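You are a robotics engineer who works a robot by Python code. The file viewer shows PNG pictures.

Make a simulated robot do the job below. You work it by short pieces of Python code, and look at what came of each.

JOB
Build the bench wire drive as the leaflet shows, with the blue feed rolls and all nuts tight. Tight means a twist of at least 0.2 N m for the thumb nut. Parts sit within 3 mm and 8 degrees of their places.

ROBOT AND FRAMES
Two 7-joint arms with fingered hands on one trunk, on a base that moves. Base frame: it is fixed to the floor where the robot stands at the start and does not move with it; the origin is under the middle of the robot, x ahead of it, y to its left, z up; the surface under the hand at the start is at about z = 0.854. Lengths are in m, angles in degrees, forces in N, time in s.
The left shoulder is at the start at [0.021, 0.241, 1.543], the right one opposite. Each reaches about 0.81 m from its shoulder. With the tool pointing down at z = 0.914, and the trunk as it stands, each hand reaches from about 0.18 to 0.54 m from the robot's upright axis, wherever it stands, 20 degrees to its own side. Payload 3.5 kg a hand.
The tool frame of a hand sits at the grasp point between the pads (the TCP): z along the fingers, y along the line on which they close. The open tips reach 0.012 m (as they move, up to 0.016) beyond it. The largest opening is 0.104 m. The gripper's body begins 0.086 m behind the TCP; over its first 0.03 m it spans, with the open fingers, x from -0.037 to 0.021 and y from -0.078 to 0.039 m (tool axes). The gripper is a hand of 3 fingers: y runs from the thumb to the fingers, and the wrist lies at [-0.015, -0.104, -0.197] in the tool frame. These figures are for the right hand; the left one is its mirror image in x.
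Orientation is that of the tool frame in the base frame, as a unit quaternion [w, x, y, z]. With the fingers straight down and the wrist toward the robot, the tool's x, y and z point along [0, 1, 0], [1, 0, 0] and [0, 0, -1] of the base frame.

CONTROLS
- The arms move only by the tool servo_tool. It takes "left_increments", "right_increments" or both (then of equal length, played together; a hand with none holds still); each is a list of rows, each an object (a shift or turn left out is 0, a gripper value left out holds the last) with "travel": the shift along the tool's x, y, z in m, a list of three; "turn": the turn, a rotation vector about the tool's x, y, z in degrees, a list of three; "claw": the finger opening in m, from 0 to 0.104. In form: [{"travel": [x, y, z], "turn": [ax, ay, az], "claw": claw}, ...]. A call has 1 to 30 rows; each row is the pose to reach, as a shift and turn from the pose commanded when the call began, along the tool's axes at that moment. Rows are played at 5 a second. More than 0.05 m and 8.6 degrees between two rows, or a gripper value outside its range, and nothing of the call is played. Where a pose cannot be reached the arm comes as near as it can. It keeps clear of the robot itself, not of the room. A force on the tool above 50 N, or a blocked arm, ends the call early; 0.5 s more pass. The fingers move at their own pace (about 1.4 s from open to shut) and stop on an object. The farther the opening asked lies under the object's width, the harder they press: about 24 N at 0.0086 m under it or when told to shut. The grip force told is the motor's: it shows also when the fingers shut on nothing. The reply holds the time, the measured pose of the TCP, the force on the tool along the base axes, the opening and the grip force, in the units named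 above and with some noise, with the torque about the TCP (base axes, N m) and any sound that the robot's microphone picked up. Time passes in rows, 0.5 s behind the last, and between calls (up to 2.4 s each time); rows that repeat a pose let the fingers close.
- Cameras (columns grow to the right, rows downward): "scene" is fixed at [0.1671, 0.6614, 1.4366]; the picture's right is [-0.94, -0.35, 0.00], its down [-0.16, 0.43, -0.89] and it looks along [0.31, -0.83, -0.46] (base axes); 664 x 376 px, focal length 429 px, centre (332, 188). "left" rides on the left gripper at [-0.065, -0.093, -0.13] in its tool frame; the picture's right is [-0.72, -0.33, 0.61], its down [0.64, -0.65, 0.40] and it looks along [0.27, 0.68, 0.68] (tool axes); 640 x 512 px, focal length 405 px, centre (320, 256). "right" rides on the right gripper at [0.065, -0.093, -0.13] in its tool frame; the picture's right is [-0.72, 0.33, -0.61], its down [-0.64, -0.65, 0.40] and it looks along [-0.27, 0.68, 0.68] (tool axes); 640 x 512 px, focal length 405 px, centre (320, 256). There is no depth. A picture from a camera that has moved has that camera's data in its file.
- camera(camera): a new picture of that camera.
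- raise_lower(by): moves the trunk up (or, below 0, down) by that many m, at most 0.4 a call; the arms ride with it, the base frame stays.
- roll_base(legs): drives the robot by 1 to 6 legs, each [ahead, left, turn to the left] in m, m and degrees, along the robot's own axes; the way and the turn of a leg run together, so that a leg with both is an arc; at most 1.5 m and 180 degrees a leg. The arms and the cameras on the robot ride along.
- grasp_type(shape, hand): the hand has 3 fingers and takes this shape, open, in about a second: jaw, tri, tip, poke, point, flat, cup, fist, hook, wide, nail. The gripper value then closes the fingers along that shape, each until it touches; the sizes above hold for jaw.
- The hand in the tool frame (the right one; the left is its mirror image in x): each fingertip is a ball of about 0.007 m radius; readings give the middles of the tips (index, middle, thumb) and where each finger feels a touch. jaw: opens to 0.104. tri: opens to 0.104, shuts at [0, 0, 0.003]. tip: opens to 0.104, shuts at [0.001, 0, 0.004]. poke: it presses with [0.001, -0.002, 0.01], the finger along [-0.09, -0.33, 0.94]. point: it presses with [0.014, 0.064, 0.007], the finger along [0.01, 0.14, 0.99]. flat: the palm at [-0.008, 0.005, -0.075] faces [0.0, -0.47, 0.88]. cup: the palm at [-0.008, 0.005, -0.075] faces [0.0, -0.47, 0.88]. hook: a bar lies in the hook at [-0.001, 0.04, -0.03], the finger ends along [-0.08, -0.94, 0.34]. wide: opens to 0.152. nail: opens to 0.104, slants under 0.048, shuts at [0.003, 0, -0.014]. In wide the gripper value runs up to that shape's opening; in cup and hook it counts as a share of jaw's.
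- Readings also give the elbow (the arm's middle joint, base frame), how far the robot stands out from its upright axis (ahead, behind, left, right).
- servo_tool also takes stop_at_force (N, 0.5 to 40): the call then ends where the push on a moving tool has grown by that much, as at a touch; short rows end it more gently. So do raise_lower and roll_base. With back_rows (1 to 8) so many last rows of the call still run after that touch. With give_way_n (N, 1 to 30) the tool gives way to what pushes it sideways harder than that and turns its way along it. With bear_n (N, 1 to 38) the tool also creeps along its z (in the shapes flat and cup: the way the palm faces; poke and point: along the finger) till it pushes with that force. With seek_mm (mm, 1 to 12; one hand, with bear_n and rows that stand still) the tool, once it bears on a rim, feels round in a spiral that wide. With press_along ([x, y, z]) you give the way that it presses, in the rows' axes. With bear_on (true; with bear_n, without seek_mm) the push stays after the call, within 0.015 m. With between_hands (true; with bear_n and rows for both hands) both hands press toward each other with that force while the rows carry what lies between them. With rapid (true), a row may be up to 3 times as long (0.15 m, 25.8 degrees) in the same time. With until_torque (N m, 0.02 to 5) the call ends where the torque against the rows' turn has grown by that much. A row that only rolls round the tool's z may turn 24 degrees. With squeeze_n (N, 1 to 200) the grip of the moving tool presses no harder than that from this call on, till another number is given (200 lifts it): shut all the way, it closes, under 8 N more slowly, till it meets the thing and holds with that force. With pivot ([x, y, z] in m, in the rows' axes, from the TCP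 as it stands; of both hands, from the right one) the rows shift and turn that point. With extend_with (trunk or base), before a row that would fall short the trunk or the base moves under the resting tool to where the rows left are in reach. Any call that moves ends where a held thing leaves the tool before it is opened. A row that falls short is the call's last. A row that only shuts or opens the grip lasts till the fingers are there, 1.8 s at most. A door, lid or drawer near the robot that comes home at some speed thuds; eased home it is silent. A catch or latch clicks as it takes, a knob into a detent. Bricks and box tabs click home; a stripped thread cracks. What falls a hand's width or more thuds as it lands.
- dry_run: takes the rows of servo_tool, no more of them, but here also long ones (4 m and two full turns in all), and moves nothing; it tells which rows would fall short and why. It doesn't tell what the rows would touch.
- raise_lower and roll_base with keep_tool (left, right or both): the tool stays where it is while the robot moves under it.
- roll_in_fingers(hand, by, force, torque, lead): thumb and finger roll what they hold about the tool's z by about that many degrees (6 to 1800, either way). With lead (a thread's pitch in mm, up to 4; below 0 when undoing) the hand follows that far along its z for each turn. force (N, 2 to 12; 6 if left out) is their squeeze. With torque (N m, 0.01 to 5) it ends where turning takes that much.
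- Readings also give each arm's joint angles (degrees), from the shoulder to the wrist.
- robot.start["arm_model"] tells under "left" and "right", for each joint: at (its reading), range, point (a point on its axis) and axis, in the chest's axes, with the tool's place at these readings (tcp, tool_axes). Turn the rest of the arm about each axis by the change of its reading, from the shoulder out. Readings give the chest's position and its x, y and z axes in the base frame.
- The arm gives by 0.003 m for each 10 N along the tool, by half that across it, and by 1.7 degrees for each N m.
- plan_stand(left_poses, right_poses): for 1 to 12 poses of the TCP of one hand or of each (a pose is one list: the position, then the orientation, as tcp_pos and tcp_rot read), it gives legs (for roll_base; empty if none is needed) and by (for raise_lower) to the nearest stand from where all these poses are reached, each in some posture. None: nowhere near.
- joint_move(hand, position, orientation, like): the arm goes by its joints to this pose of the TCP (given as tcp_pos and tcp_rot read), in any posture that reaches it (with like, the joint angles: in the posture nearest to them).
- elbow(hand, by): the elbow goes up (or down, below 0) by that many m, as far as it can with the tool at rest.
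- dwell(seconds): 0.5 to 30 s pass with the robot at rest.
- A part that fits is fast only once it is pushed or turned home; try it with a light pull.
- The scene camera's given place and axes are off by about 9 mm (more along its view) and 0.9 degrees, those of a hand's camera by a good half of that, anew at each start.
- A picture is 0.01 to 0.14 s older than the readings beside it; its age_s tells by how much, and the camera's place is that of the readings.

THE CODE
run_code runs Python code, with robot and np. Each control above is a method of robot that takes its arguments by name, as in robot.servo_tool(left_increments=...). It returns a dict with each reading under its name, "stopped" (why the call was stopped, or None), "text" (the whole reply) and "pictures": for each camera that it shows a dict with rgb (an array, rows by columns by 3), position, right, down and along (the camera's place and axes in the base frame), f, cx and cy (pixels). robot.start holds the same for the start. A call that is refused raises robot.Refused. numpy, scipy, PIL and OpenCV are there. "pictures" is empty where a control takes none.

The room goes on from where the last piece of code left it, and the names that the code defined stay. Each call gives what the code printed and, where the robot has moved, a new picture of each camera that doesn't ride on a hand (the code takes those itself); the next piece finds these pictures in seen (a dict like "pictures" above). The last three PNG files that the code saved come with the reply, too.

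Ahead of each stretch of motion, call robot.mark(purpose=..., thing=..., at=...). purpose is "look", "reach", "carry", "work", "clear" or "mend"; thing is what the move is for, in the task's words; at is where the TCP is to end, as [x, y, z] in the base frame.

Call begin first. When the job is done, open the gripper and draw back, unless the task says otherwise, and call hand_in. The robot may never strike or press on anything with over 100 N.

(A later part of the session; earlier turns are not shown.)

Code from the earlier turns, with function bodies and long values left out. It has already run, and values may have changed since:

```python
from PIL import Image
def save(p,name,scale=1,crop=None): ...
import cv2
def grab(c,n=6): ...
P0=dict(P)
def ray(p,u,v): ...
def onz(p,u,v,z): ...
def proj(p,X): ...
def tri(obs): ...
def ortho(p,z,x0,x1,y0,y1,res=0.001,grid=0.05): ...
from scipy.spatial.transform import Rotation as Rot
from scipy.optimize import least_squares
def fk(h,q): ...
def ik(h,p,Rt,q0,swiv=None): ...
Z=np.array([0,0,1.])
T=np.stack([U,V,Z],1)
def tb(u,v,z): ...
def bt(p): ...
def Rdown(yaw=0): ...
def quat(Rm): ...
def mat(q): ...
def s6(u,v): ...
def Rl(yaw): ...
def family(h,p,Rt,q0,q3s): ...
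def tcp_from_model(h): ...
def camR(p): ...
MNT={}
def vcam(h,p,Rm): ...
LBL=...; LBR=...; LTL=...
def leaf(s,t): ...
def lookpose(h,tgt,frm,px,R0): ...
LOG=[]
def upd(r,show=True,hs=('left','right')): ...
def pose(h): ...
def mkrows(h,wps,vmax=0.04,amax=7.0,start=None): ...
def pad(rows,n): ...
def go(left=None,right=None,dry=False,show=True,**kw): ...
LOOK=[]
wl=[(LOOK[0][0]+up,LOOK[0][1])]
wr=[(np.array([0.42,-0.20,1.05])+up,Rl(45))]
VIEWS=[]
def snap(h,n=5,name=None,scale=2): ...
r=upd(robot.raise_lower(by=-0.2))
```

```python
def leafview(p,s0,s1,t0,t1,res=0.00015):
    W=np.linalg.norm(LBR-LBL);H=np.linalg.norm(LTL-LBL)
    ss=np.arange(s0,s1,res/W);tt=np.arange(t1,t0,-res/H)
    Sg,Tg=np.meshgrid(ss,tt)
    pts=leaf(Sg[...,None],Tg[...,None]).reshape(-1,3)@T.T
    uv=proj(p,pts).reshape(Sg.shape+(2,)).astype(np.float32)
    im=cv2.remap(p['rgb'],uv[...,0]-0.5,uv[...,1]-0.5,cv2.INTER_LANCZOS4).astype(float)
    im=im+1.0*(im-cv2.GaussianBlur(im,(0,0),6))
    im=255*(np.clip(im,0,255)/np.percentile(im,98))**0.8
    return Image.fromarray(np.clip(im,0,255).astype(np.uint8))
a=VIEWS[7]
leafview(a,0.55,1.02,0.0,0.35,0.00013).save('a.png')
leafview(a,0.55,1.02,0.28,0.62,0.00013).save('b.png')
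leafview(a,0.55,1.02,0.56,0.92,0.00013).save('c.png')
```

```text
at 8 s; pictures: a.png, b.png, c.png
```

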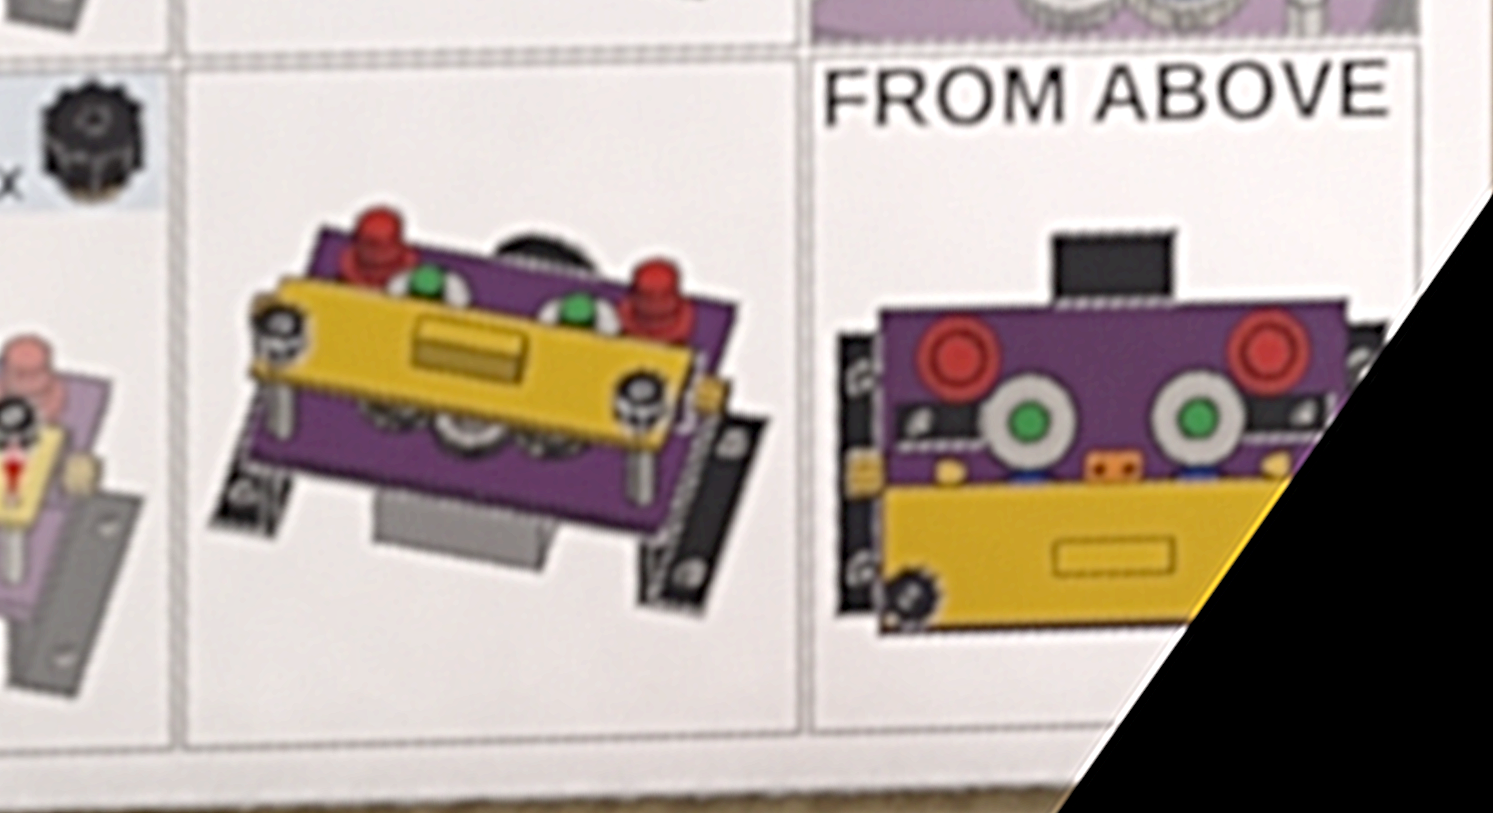

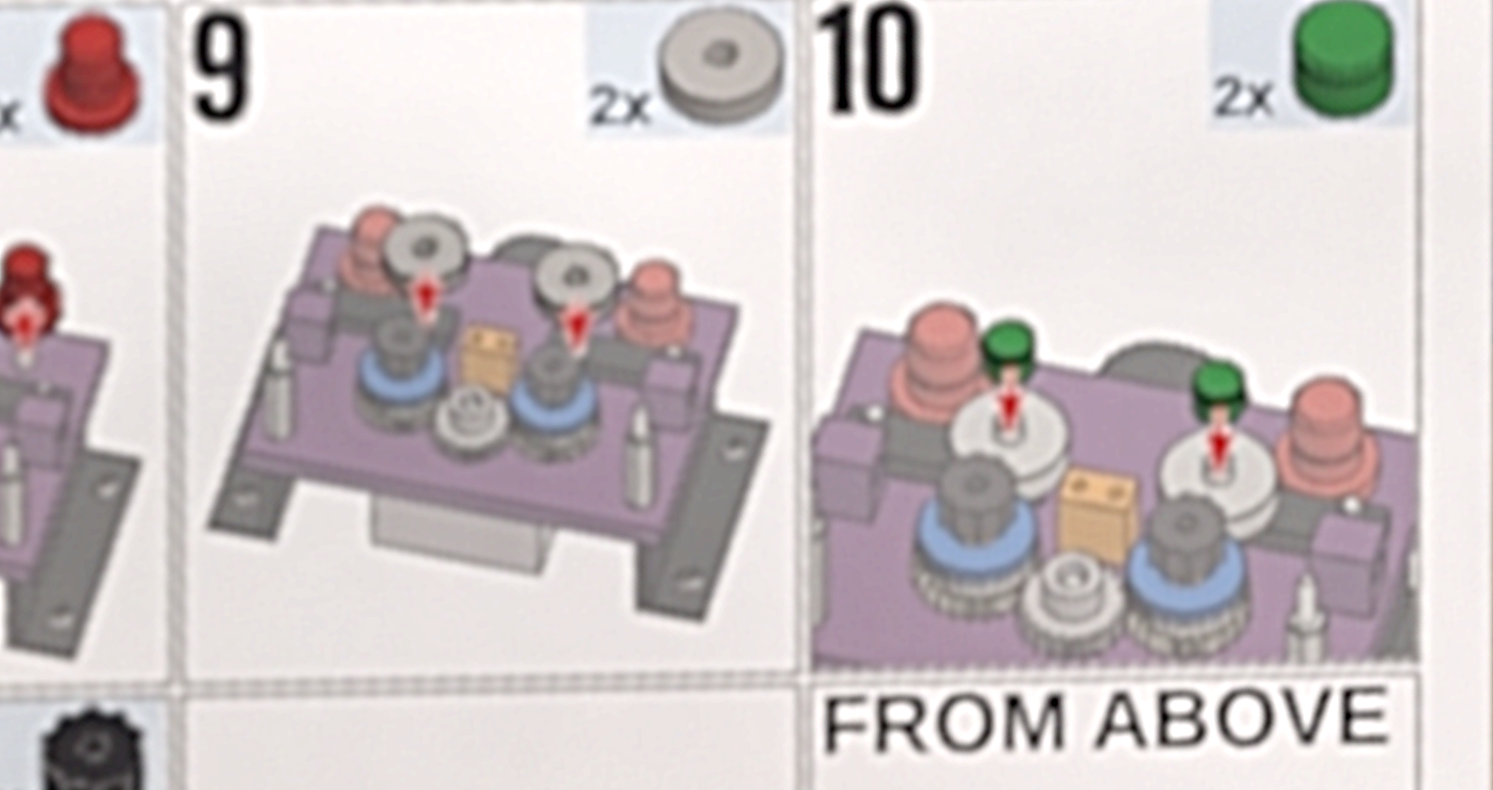

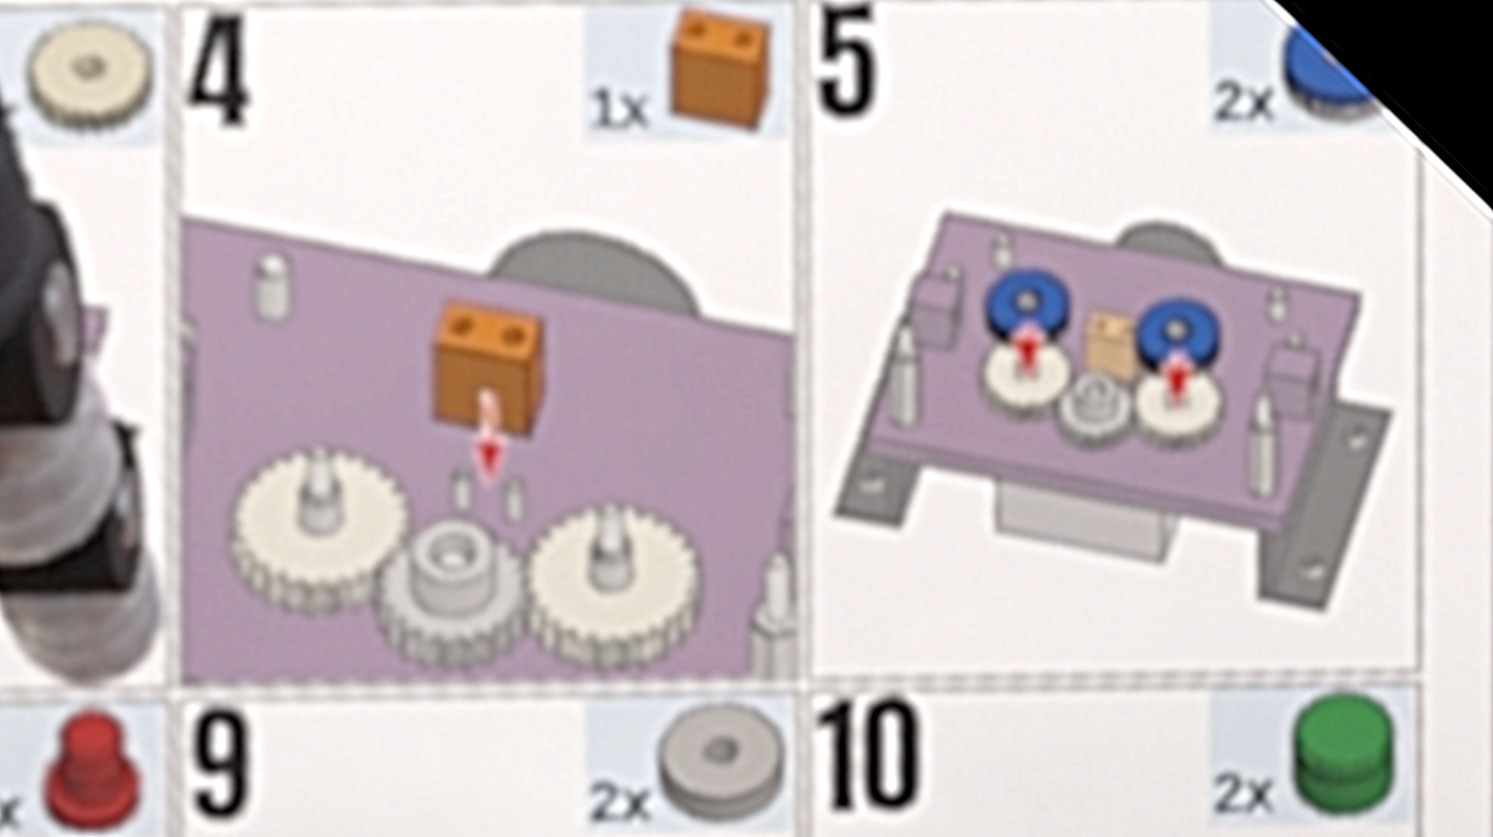

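```python
leafview(VIEWS[3],0.0,0.42,0.0,0.92,0.00022).save('a.png')
leafview(VIEWS[7],0.0,0.62,0.0,0.62,0.0002).save('b.png')
leafview(VIEWS[8],0.0,0.62,0.0,0.62,0.0002).save('c.png')
```

```text
at 8 s; pictures: a.png, b.png, c.png
```

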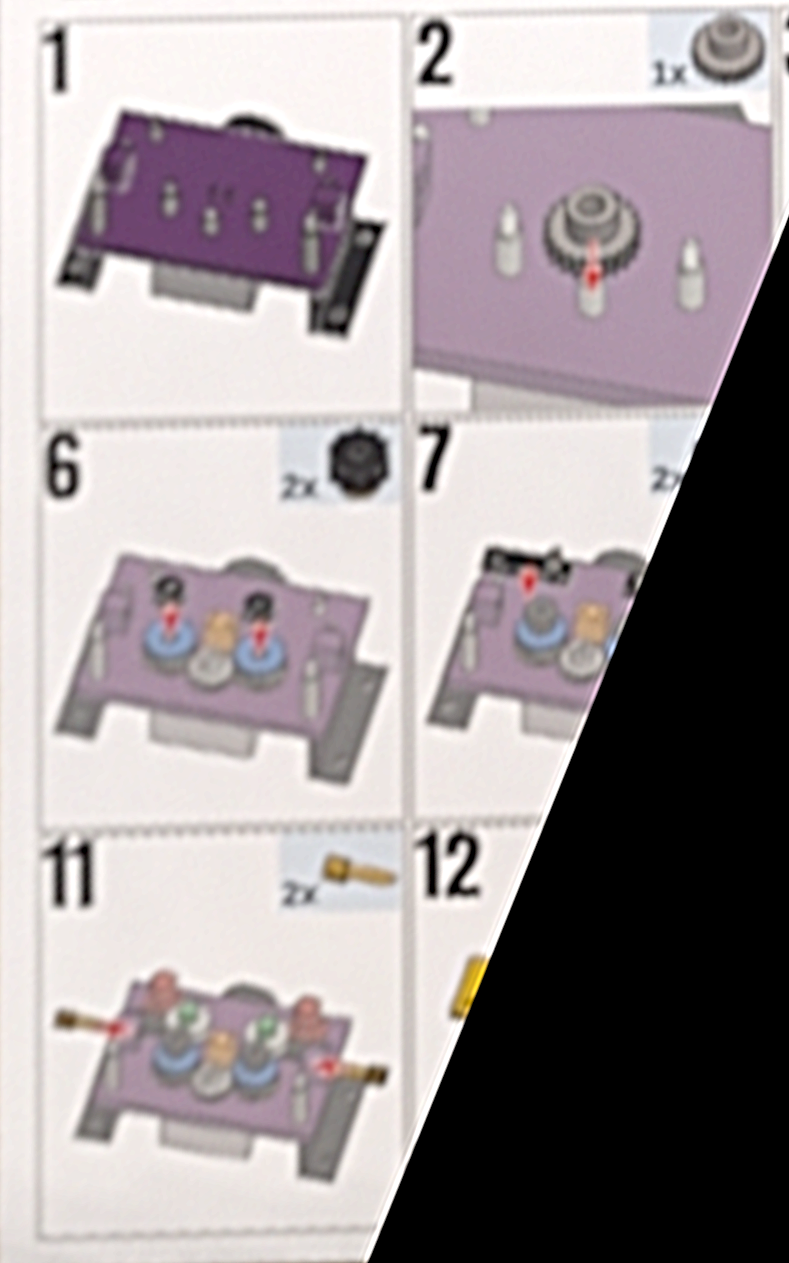

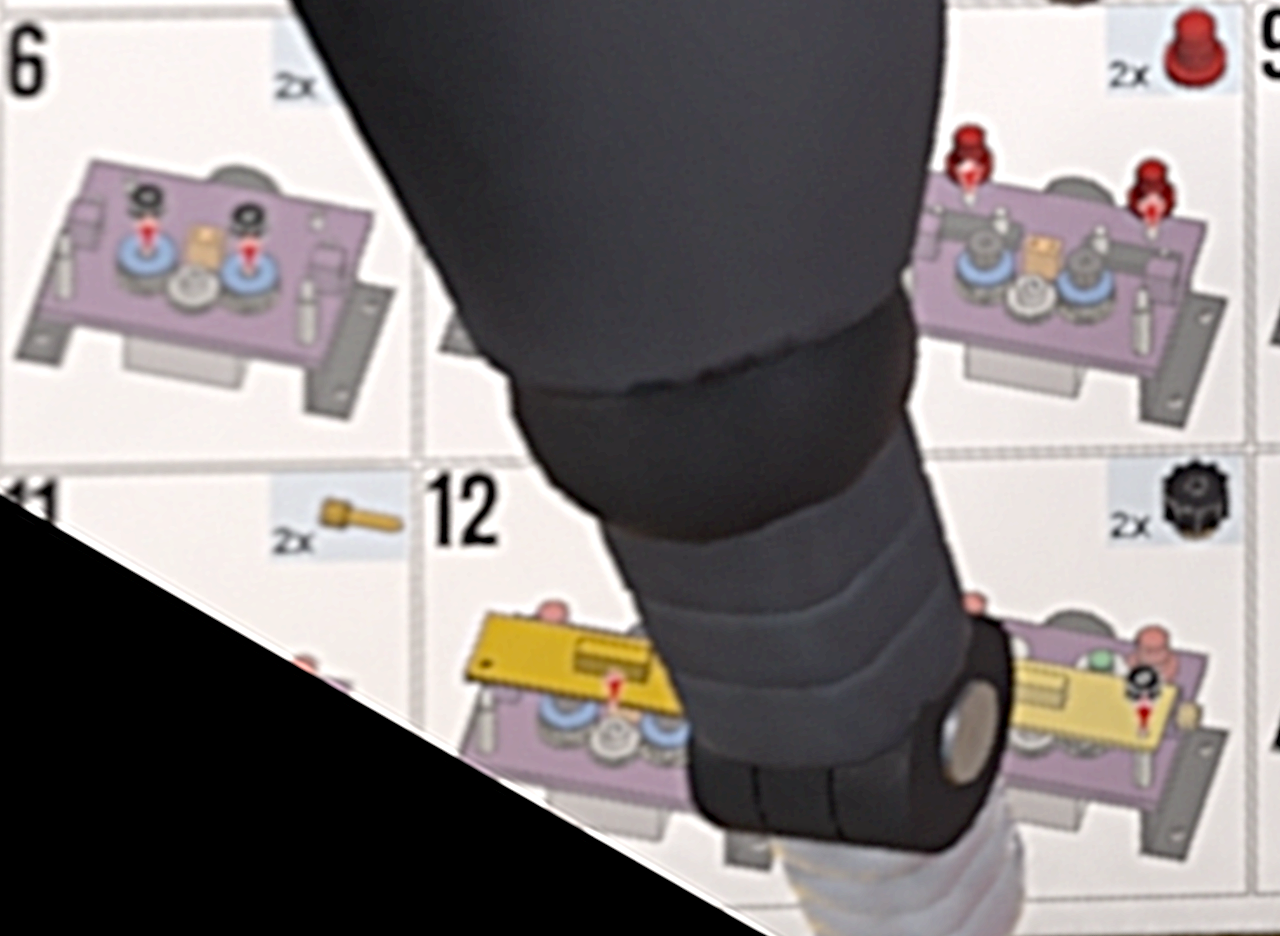

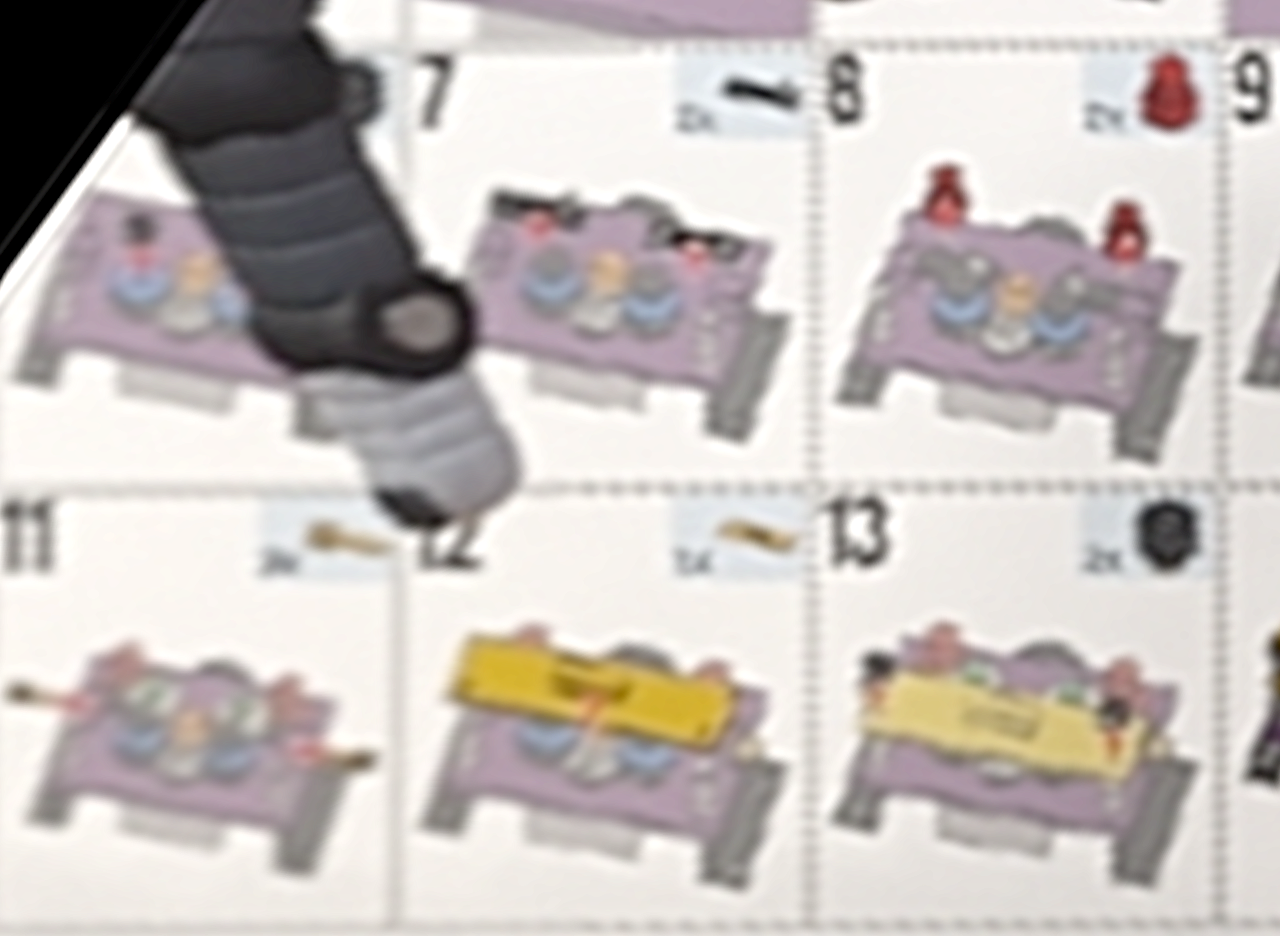

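```python
for p in VIEWS[1:]:
    h=p['hand']; t,Rm=p['tcp']; rd=p['read']
    a,b,_=fk(h,rd[h+'_joint angles']); Cx=np.array(rd['chest axes']).T
    print(p['id'],h,(Rm.T@(p['position']-t)*1000).round(1),np.degrees(Rot.from_matrix(MNT[h][1].T@Rm.T@camR(p)).as_rotvec()).round(2),'fk',(Rm.T@(p['position']-(Cx@a+rd['chest position']))*1000).round(1))
def crop(p,box,scale,name=None,marks=None,step=10,gam=0.8):
    im=Image.fromarray(p['rgb']).crop(box); im=im.resize((int(im.width*scale),int(im.height*scale)),Image.BICUBIC)
    a=np.array(im).astype(float); a=(255*np.clip(a/max(60,np.percentile(a,99.5)),0,1)**gam).astype(np.uint8); a=np.ascontiguousarray(a)
    if marks is not None:
        for m in marks:
            x,y=(m[0]-box[0])*scale,(m[1]-box[1])*scale
            if abs(x)<1e4 and abs(y)<1e4: cv2.drawMarker(a,(int(round(x-.5)),int(round(y-.5))),(0,255,0),cv2.MARKER_CROSS,9,1)
    if name: Image.fromarray(a).save(name)
    return a
crop(VIEWS[8],(10,20,270,220),5,'a.png');crop(VIEWS[8],(10,220,270,420),5,'b.png');crop(VIEWS[6],(0,190,260,450),5,'c.png');
```

```text
1 left [ -64.7  -90.7 -129.3] [-0.   -0.03  0.02] fk [ -65.6  -90.9 -129.7]
2 right [  67.   -92.5 -130.3] [ 0.01 -0.03  0.03] fk [  65.4  -91.8 -130. ]
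3 left [ -63.8  -93.5 -129.6] [ 0.06 -0.03  0.02] fk [ -63.9  -91.7 -130.4]
4 right [  66.   -91.7 -128.5] [-0.05  0.14  0.03] fk [  65.   -92.2 -129.6]
5 left [ -65.8  -91.5 -129. ] [0.01 0.11 0.03] fk [ -65.7  -90.6 -129.9]
6 right [  65.9  -93.  -129.4] [-0.1  -0.02 -0.06] fk [  65.9  -93.2 -130.9]
7 left [ -66.2  -92.1 -129. ] [-0.04  0.01  0.06] fk [ -65.2  -92.  -130.1]
8 right [  65.9  -93.8 -129. ] [ 0.17  0.04 -0.1 ] fk [  65.8  -92.7 -129.4]
at 8 s; pictures: a.png, b.png, c.png
```

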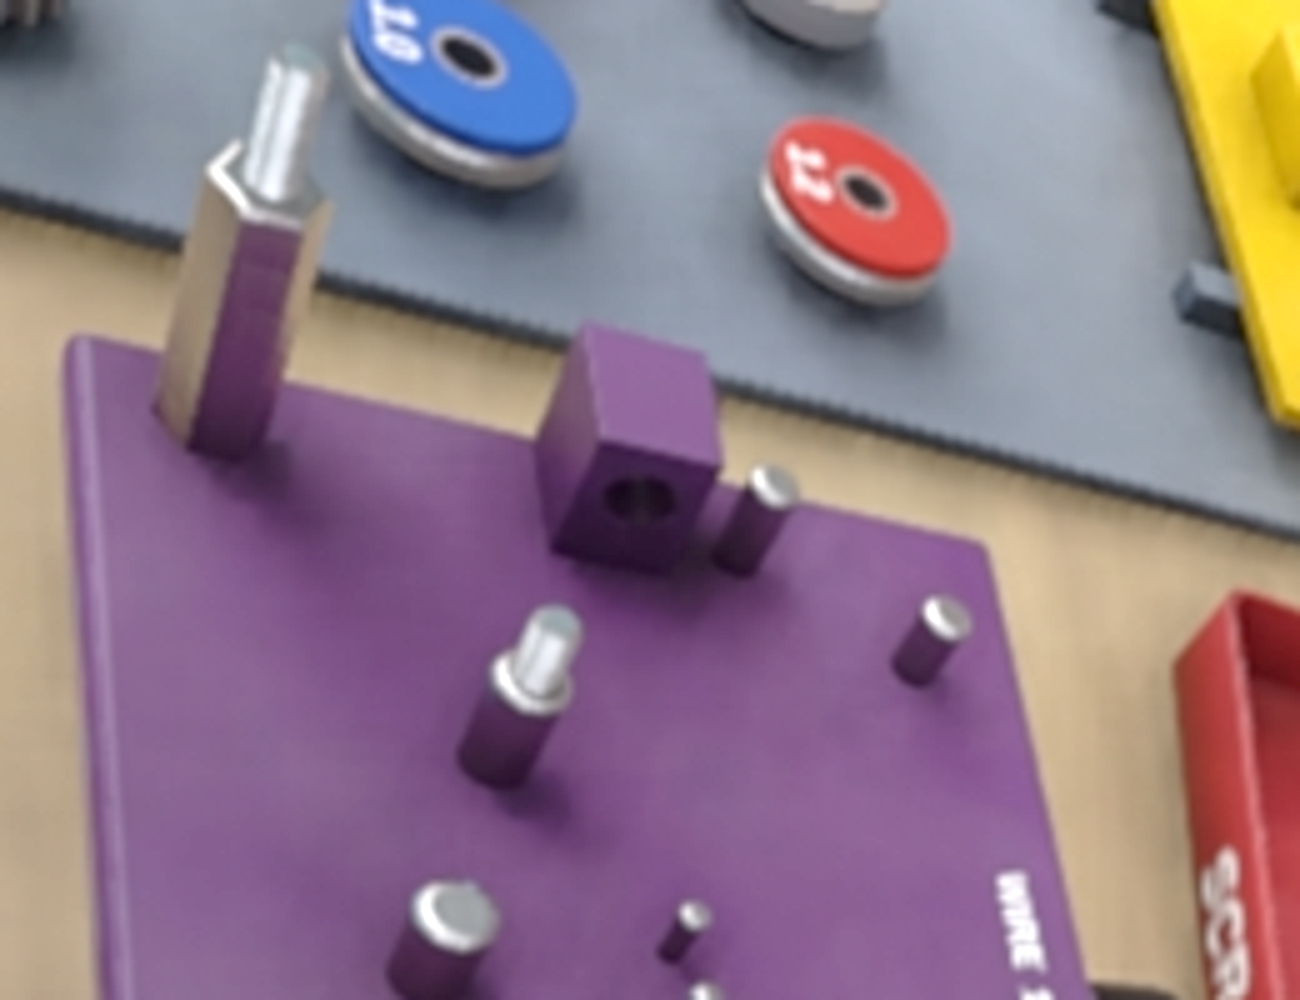

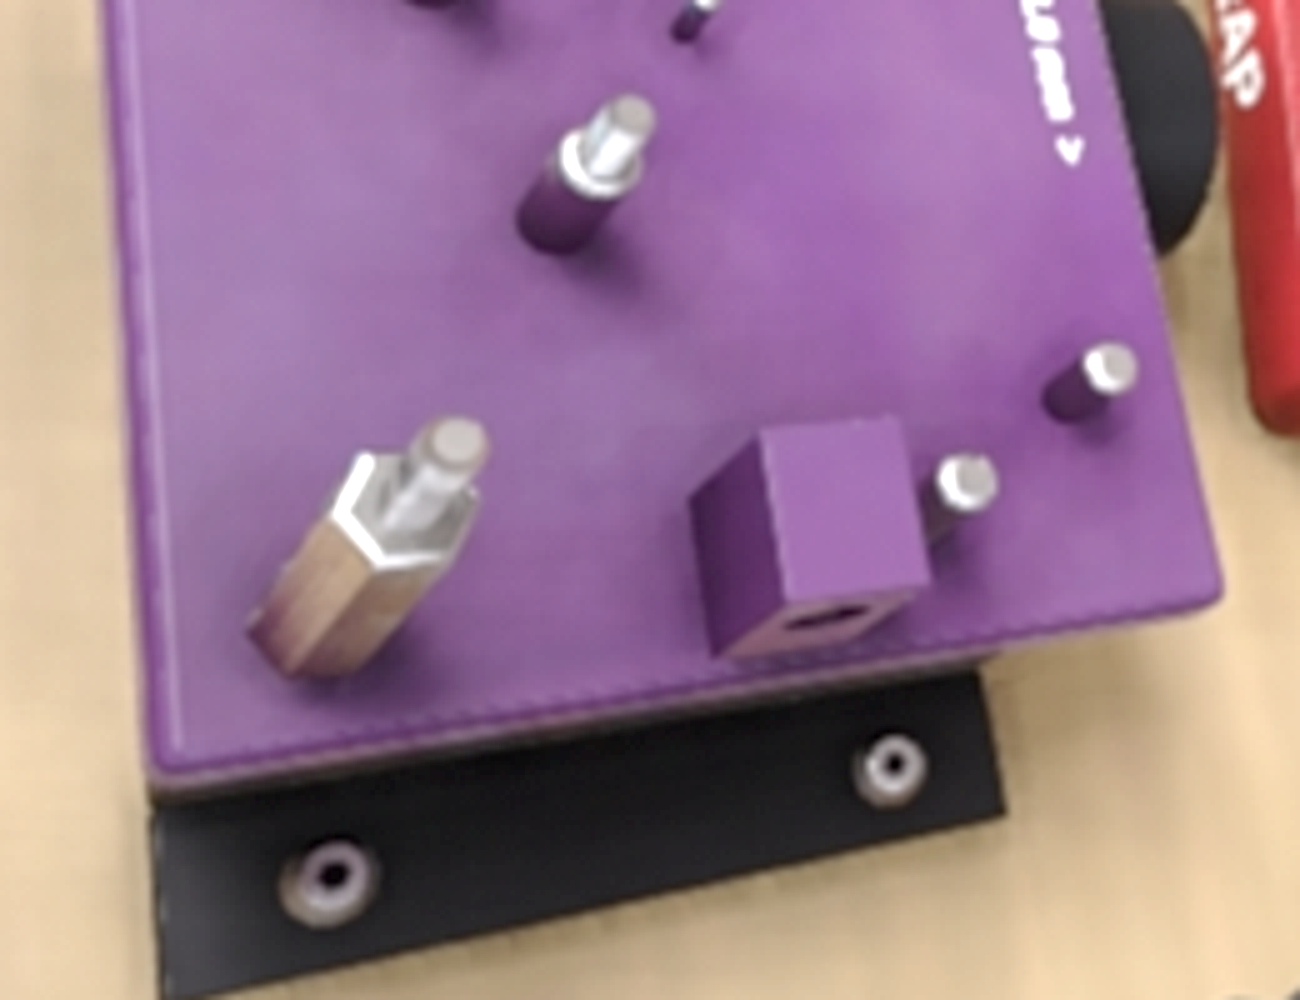

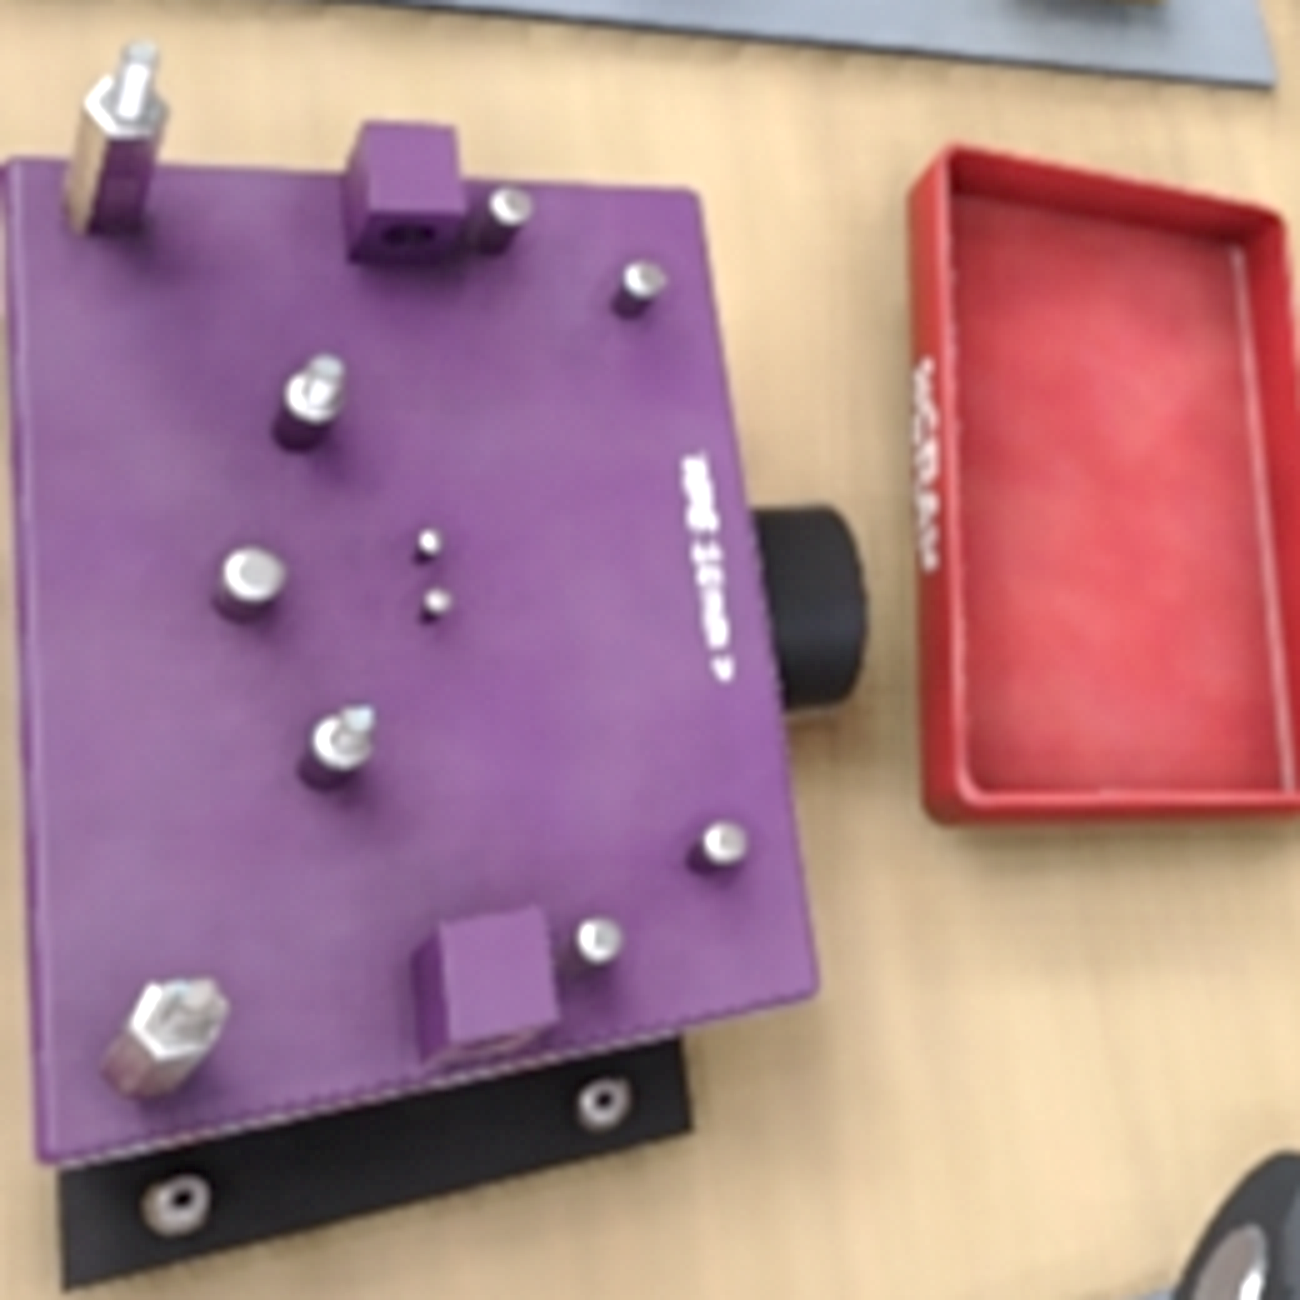

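```python
OBS={}
def add(vid,d,box=(0,0),scale=1,sig=0.5):
    for k,(u,v) in d.items(): OBS[(vid,k)]=(box[0]+u/scale,box[1]+v/scale,sig)
add(8,dict(studL=(298,65),pivL=(773,484),knobL=(946,618),axL=(555,622),motor=(455,914),dowL=(693,915),dowR=(706,998),bL1=(588,323),bL2=(706,352),bL3=(722,465),bL4=(600,445)),(10,20),5,0.4)
add(8,dict(axR=(629,116),studR=(455,443),pivR=(968,481),knobR=(1110,367),bR1=(762,430),bR2=(895,416),bR3=(928,585),bR4=(787,603),scr1=(334,875),scr2=(894,765)),(10,220),5,0.4)
add(6,dict(studL=(141,55),pivL=(511,205),knobL=(644,278),axL=(326,371),motor=(254,573),dowL=(430,541),dowR=(437,602),axR=(357,722),studR=(195,998),pivR=(599,939),knobR=(724,842),bL1=(365,122),bL2=(456,127),bL3=(467,212),bL4=(374,208),bR1=(440,918),bR2=(541,908),bR3=(557,1018),bR4=(453,1036),scr1=(182,1198),scr2=(604,1099)),(0,190),5,0.4)
def blob(p,u,v,r=4,dark=True,it=3,ch=None):
    g=p['rgb'].astype(float); g=g.max(2) if dark else g.min(2)
    if ch is not None: g=ch
    H,W=g.shape; Yg,Xg=np.mgrid[0:H,0:W]+0.5
    for _ in range(it):
        m=(Xg-u)**2+(Yg-v)**2<=r*r; vals=g[m]; 
        if not dark: vals=-vals
        lo,hi=vals.min(),np.percentile(vals,85); w=np.clip((lo+0.6*(hi-lo)-vals)/(0.3*(hi-lo)+1e-6),0,1)
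        u,v=(Xg[m]*w).sum()/w.sum(),(Yg[m]*w).sum()/w.sum()
    return u,v
def addblob(vid,d,scale=2,r=4,dark=True,sig=0.3):
    for k,(u,v) in d.items():
        a,b=blob(VIEWS[vid],u/scale,v/scale,r,dark); OBS[(vid,k)]=(a,b,sig)
        if np.hypot(a-u/scale,b-v/scale)>1.5: print('moved',vid,k,a-u/scale,b-v/scale)
addblob(1,dict(blueA=(1160,903),blueB=(893,933),redA=(1107,757),redB=(1016,919),grayA=(980,783),grayB=(867,805)),r=6)
addblob(1,dict(gholeL=(830,649),gholeR=(1060,577)),r=4)
addblob(2,dict(gholeR=(95,100),scr2=(99,701),nut1=(311,897),nut2=(170,950),orH=(324,1009)),r=4)
addblob(2,dict(pivR=(45,625),knobR=(96,565),armApin=(442,757)),r=7,dark=False,sig=0.7)
addblob(4,dict(blueA=(210,522),blueB=(270,336),redA=(337,560),redB=(242,423),grayA=(358,465),grayB=(377,381),gearA=(107,374),gearB=(148,286),pinion=(62,470)),r=6)
addblob(4,dict(gholeL=(512,434),gholeR=(492,620)),r=4)
addblob(4,dict(pivL=(190,743),knobL=(238,787),dowL=(82,915),dowR=(70,949)),r=6,dark=False,sig=0.6)
addblob(6,dict(blueA=(130,301),blueB=(113,119),redA=(260,321),redB=(122,206),grayA=(247,234),grayB=(235,153)),r=6)
addblob(6,dict(gholeL=(380,189),gholeR=(416,356)),r=4)
addblob(8,dict(blueA=(208,63),redA=(366,117),grayA=(344,15)),r=8)
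addblob(8,dict(gholeR=(545,192)),r=4)
addblob(0,dict(blueA=(790,659),blueB=(646,757),redA=(725,622),redB=(722,704),grayA=(656,664),grayB=(581,710),gearA=(795,753),gearB=(718,810),pinion=(862,690),gholeL=(490,654),gholeR=(647,572)),scale=2.5,r=3,sig=0.4)
add(0,dict(knobR=(375,328),pivR=(451,326),knobL=(177,445),motor=(443,443),pivL=(206,478),armApin=(392,233),nut1=(555,295)),(320,130),6,0.7)
# leaflet features by matching in the rectified plane
def rect(p,res=0.0006):
    W=np.linalg.norm(LBR-LBL);H=np.linalg.norm(LTL-LBL)
    ss=np.arange(-0.05,1.05,res/W);tt=np.arange(1.05,-0.05,-res/H); Sg,Tg=np.meshgrid(ss,tt)
    uv=proj(p,leaf(Sg[...,None],Tg[...,None]).reshape(-1,3)@T.T).reshape(Sg.shape+(2,)).astype(np.float32)
    g=cv2.remap(p['rgb'].astype(np.float32).mean(2),uv[...,0]-.5,uv[...,1]-.5,cv2.INTER_CUBIC)
    return cv2.GaussianBlur(g,(0,0),1.5),uv
RC={i:rect(VIEWS[i]) for i in range(9)}
def samp(uv,x,y): return cv2.getRectSubPix(uv[...,0].copy(),(1,1),(x,y))[0,0],cv2.getRectSubPix(uv[...,1].copy(),(1,1),(x,y))[0,0]
def match(ref,tag,targets,w=28,s=22):
    g0,uv0=RC[ref]; n=0
    pts=cv2.goodFeaturesToTrack(g0,70,0.02,45,blockSize=15)[:,0].astype(int)
    for j,(x,y) in enumerate(pts):
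        if min(x,y)<w+s or x>g0.shape[1]-w-s-1 or y>g0.shape[0]-w-s-1: continue
        t=g0[y-w:y+w+1,x-w:x+w+1]
        if t.min()<3: continue
        got=[]
        for i in targets:
            g,uv=RC[i]; win=g[y-w-s:y+w+s+1,x-w-s:x+w+s+1]
            c=cv2.matchTemplate(win,t,cv2.TM_CCOEFF_NORMED); _,mx,_,(a,b)=cv2.minMaxLoc(c)
            if mx<0.95 or min(a,b)<1 or max(a,b)>2*s-1: continue
            da=0.5*(c[b,a-1]-c[b,a+1])/(c[b,a-1]-2*mx+c[b,a+1]); db=0.5*(c[b-1,a]-c[b+1,a])/(c[b-1,a]-2*mx+c[b+1,a])
            got.append((i,)+samp(uv,float(x+a-s+da),float(y+b-s+db)))
        if len(got)>=2:
            n+=1; OBS[(ref,f'lf{tag}{j}')]=(*map(float,uv0[y,x]),0.3)
            for i,u,v in got: OBS[(i,f'lf{tag}{j}')]=(float(u),float(v),0.3)
    print(ref,n)
match(1,'a',[0,2,3,4,5,6,7,8]); match(7,'b',[0,1,2,3,4,5,6,8])
from collections import Counter; print(Counter(k[0] for k in OBS))
```

```text
moved 2 pivR -1.8505007482174527 0.3263638038607155
moved 2 knobR -1.8704505159307132 0.3375318730873005
moved 4 pivL -1.5366384535364546 -0.1446805409430567
moved 4 knobL -1.757694188390147 -0.19394236057206626
1 52
7 35
Counter({0: 99, 1: 87, 8: 59, 7: 58, 5: 44, 6: 43, 2: 42, 4: 27, 3: 21})
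at 8 s; pictures: none, as the robot has not moved
```

```python
from scipy.sparse import lil_matrix
CAL={h:np.zeros(6) for h in ['left','right','scene']}; DV={}; PT={}
def corr(p,c=None,dv=None):
    c=CAL[p['hand']] if c is None else c
    if dv is None: dv=DV.get(p.get('id'),np.zeros(6))
    c=c+dv; R0=p['R0'] if 'R0' in p else camR(p); Rw=R0@Rot.from_rotvec(c[3:]).as_matrix()
    return dict(position=p['position']+R0@c[:3],right=Rw[:,0],down=Rw[:,1],along=Rw[:,2],f=p['f'],cx=p['cx'],cy=p['cy'],rgb=p['rgb'])
EXTRA=[]
def ba(sp=0.0003,sr=0.03,show=True):
    cnt=Counter(k[1] for k in OBS); names=sorted(n for n in cnt if cnt[n]>=2); keys=[k for k in OBS if cnt[k[1]]>=2]
    vids=sorted(set(k[0] for k in keys)); hs=['left','right','scene']
    for i in vids: VIEWS[i]['R0']=camR(VIEWS[i])
    for n in names:
        if n not in PT: PT[n]=tri([(corr(VIEWS[k[0]]),*OBS[k][:2]) for k in keys if k[1]==n])[0]
    ni={n:i for i,n in enumerate(names)}; vi={v:i for i,v in enumerate(vids)}
    x0=np.r_[np.concatenate([CAL[h] for h in hs]),np.concatenate([DV.get(v,np.zeros(6)) for v in vids]),np.concatenate([PT[n] for n in names])]
    o1=18;o2=18+6*len(vids)
    byv={v:[k for k in keys if k[0]==v] for v in vids}; keys=[k for v in vids for k in byv[v]]
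    idx={v:np.array([ni[k[1]] for k in byv[v]]) for v in vids}; ob={v:np.array([OBS[k] for k in byv[v]]) for v in vids}
    sm=np.concatenate([[.003]*3+[np.radians(.35)]*3]*2+[[.007]*3+[np.radians(.6)]*3]); sv=np.tile([sp]*3+[np.radians(sr)]*3,len(vids))
    def f(x):
        X=x[o2:].reshape(-1,3); out=[]
        for v in vids:
            p=VIEWS[v]; j=hs.index(p['hand']); c=corr(p,x[6*j:6*j+6],x[o1+6*vi[v]:o1+6*vi[v]+6])
            e=((proj(c,X[idx[v]])-ob[v][:,:2])/ob[v][:,2:3]).ravel(); out.append(np.sign(e)*np.sqrt(2*4*(np.sqrt(1+e*e/4)-1)))
        ex=[np.atleast_1d(g({n:X[ni[n]]@T for n in names},{h:x[6*j:6*j+6] for j,h in enumerate(hs)})) for g in EXTRA]
        return np.concatenate(out+[x[:18]/sm,x[o1:o2]/sv]+ex)
    s=least_squares(f,x0,x_scale=1e-3,max_nfev=15); x=s.x
    cov=np.linalg.inv(s.jac.T@s.jac); sd=np.sqrt(np.diag(cov))
    for j,h in enumerate(hs):
        CAL[h]=x[6*j:6*j+6]; print(h,(CAL[h][:3]*1000).round(2),np.degrees(CAL[h][3:]).round(3),'+-',(sd[6*j:6*j+3]*1000).round(2),np.degrees(sd[6*j+3:6*j+6]).round(3))
    for v in vids: DV[v]=x[o1+6*vi[v]:o1+6*vi[v]+6]
    for n in names: PT[n]=x[o2+3*ni[n]:o2+3*ni[n]+3]
    for v in vids:
        e=proj(corr(VIEWS[v]),np.array([PT[k[1]] for k in byv[v]]))-ob[v][:,:2]; en=np.linalg.norm(e,axis=1)
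        if show: print(' v',v,len(e),'rms %.2f'%np.sqrt((en**2).mean()),(DV[v][:3]*1000).round(2),np.degrees(DV[v][3:]).round(3),[(k[1],ee.round(1).tolist()) for k,ee,q in zip(byv[v],e,en) if q>1.2])
    if show:
        for n in names:
            if not n.startswith('lf'): print(n,(bt(PT[n])*1000).round(1),cnt[n],(sd[o2+3*ni[n]:o2+3*ni[n]+3]*1000).round(1))
    print('cost',s.cost,len(s.fun)-len(x))
ba()
```

```text
left [-2.    6.57  7.47] [0.012 0.138 0.382] +- [1.33 0.92 0.99] [0.092 0.063 0.058]
right [ 5.59 -1.23 -0.07] [ 0.075 -0.108 -0.122] +- [1.01 1.06 0.94] [0.076 0.074 0.066]
scene [ 6.96  0.91 -8.88] [-0.263 -0.4    0.463] +- [1.92 2.44 1.65] [0.105 0.105 0.102]
 v 0 99 rms 0.12 [ 0.01  0.   -0.02] [-0.001 -0.001  0.001] []
 v 1 87 rms 0.10 [0.24 0.18 0.11] [-0.013  0.013  0.019] []
 v 2 40 rms 0.25 [0.18 0.37 0.07] [-0.017  0.002 -0.034] []
 v 3 21 rms 0.10 [ 0.36 -0.54  0.07] [ 0.047  0.02  -0.013] []
 v 4 27 rms 0.26 [-0.3  -0.09 -0.21] [ 0.02  -0.048 -0.015] []
 v 5 44 rms 0.07 [-0.41  0.17 -0.34] [-0.021 -0.014  0.011] []
 v 6 43 rms 0.25 [ 0.29 -0.31  0.17] [0.039 0.052 0.018] []
 v 7 58 rms 0.10 [-0.21  0.26  0.23] [-0.013 -0.018 -0.014] []
 v 8 59 rms 0.13 [-0.11  0.03 -0.04] [-0.041 -0.007  0.03 ] []
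armApin [ 561.7 -299.6  892.5] 2 [1.5 1.5 3.1]
axL [394.9 -36.4 953.3] 2 [1.  1.1 2.1]
axR [ 394.4 -108.1  952.4] 2 [1.  0.9 2.3]
bL1 [408.1  23.3 947.8] 2 [1.1 1.2 2. ]
bL2 [425.   23.  948.4] 2 [1.2 1.2 2. ]
bL3 [425.4   3.6 946. ] 2 [1.2 1.2 2.1]
bL4 [409.    5.5 942.6] 2 [1.1 1.2 2.1]
bR1 [ 406.6 -146.7  945.1] 2 [1.1 0.8 2.7]
bR2 [ 422.6 -147.6  947.8] 2 [1.1 0.8 2.4]
bR3 [ 424.1 -168.8  944.6] 2 [1.1 0.7 2.5]
bR4 [ 406.6 -168.1  943.8] 2 [1.1 0.7 2.6]
blueA [423.2 156.3 877.4] 5 [0.9 0.9 1.7]
blueB [425.  312.4 877.3] 4 [1.  1.1 1.7]
dowL [415.2 -66.  930.8] 3 [0.8 0.8 1.8]
dowR [415.2 -79.  930.4] 3 [0.8 0.8 1.8]
gearA [344.2 235.5 875.2] 2 [1.  1.  1.8]
gearB [345.2 313.5 875.1] 2 [1.1 1.1 1.8]
gholeL [624.9 315.9 875.3] 4 [1.2 1.2 1.7]
gholeR [622.8 143.8 875.6] 6 [1.  1.  1.6]
grayA [504.  233.3 877.4] 5 [1.  1.  1.7]
grayB [505.  311.6 877. ] 4 [1.1 1.1 1.7]
knobL [463.7  -7.2 934.7] 4 [0.9 0.9 1.7]
knobR [ 461.9 -139.2  935.5] 4 [1.  0.8 1.9]
motor [382.7 -72.2 936.9] 3 [0.8 0.9 2. ]
nut1 [ 475.  -313.1  880.7] 2 [1.  1.1 3.1]
pinion [343.4 157.3 887.5] 2 [0.9 1.  1.9]
pivL [436.5   9.3 938.5] 4 [0.9 0.9 1.7]
pivR [ 434.1 -155.   940.6] 4 [0.9 0.8 2. ]
redA [503.2 155.3 877.5] 5 [0.9 1.  1.6]
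redB [424.1 234.4 877.2] 4 [1.  1.  1.7]
scr1 [ 373.3 -178.4  862. ] 2 [1.2 0.8 5. ]
scr2 [ 454.8 -178.5  855.2] 3 [1.1 0.8 2.6]
studL [364.6  15.2 983.7] 2 [0.9 1.1 1.8]
studR [ 361.8 -158.4  987.7] 2 [0.8 0.8 2.4]
cost 63.84830332457811 593
at 8 s; pictures: none, as the robot has not moved
```

```python
TOFF={'left':np.array([-0.0652,-0.0925,-0.1296]),'right':np.array([0.0656,-0.0925,-0.1296])}
def handpose(p,refined=True):
    h=p['hand']; R0=camR(p); pos=np.array(p['position'])
    if refined and p.get('id') in DV:
        dv=DV[p['id']]; pos=pos+R0@dv[:3]; R0=R0@Rot.from_rotvec(dv[3:]).as_matrix()
    Rm=R0@MNT[h][1].T
    return pos-Rm@TOFF[h],Rm
def circ(c,r,axis=Z,n=48):
    a=np.cross(axis,[0.3,0.5,0.8]);a/=np.linalg.norm(a);b=np.cross(axis,a);b/=np.linalg.norm(b);t=np.linspace(0,2*np.pi,n,endpoint=False)
    return np.array(c)+r*(np.outer(np.cos(t),a)+np.outer(np.sin(t),b))
def ball(c,cam,r=0.007): 
    d=c-cam['position']; return circ(c,r,d/np.linalg.norm(d))
def overlay(p,curves,box,scale,name=None,gam=0.8):
    a=crop(p,box,scale,gam=gam); cols=[(0,255,0),(255,255,0),(0,255,255),(255,0,255),(255,128,0)]
    c=corr(p)
    for i,cv in enumerate(curves):
        col=cols[0]
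        if isinstance(cv,tuple): cv,ci=cv; col=cols[ci]
        uv=(np.atleast_2d(proj(c,cv))-box[:2])*scale-0.5
        for x,y in uv:
            if abs(x)<1e4 and abs(y)<1e4: cv2.circle(a,(int(round(x)),int(round(y))),1 if len(uv)>1 else 3,col,-1)
    if name: Image.fromarray(a).save(name)
    return a
def tips(p,hand=None,pp=None):
    t,Rm=handpose(pp or p); h=hand or p['hand']; return [t+Rm@np.array(x) for x in p['read'][h+'_fingertips']]
p=VIEWS[3]; A=overlay(p,[ball(x,corr(p)) for x in tips(p)],(230,190,350,290),6); B=overlay(p,[ball(x,corr(p)) for x in tips(p)],(350,412,470,512),6)
p=VIEWS[6]; C=overlay(p,[ball(x,corr(p)) for x in tips(p)],(290,200,410,300),6); D=overlay(p,[ball(x,corr(p)) for x in tips(p)],(170,412,290,512),6)
Image.fromarray(np.vstack([np.hstack([A,B]),np.hstack([C,D])])).save('a.png')
overlay(p,[ball(x,corr(p)) for x in tips(p,'left',VIEWS[5])],(350,0,510,90),8,'b.png');
```

```text
at 8 s; pictures: a.png, b.png
```

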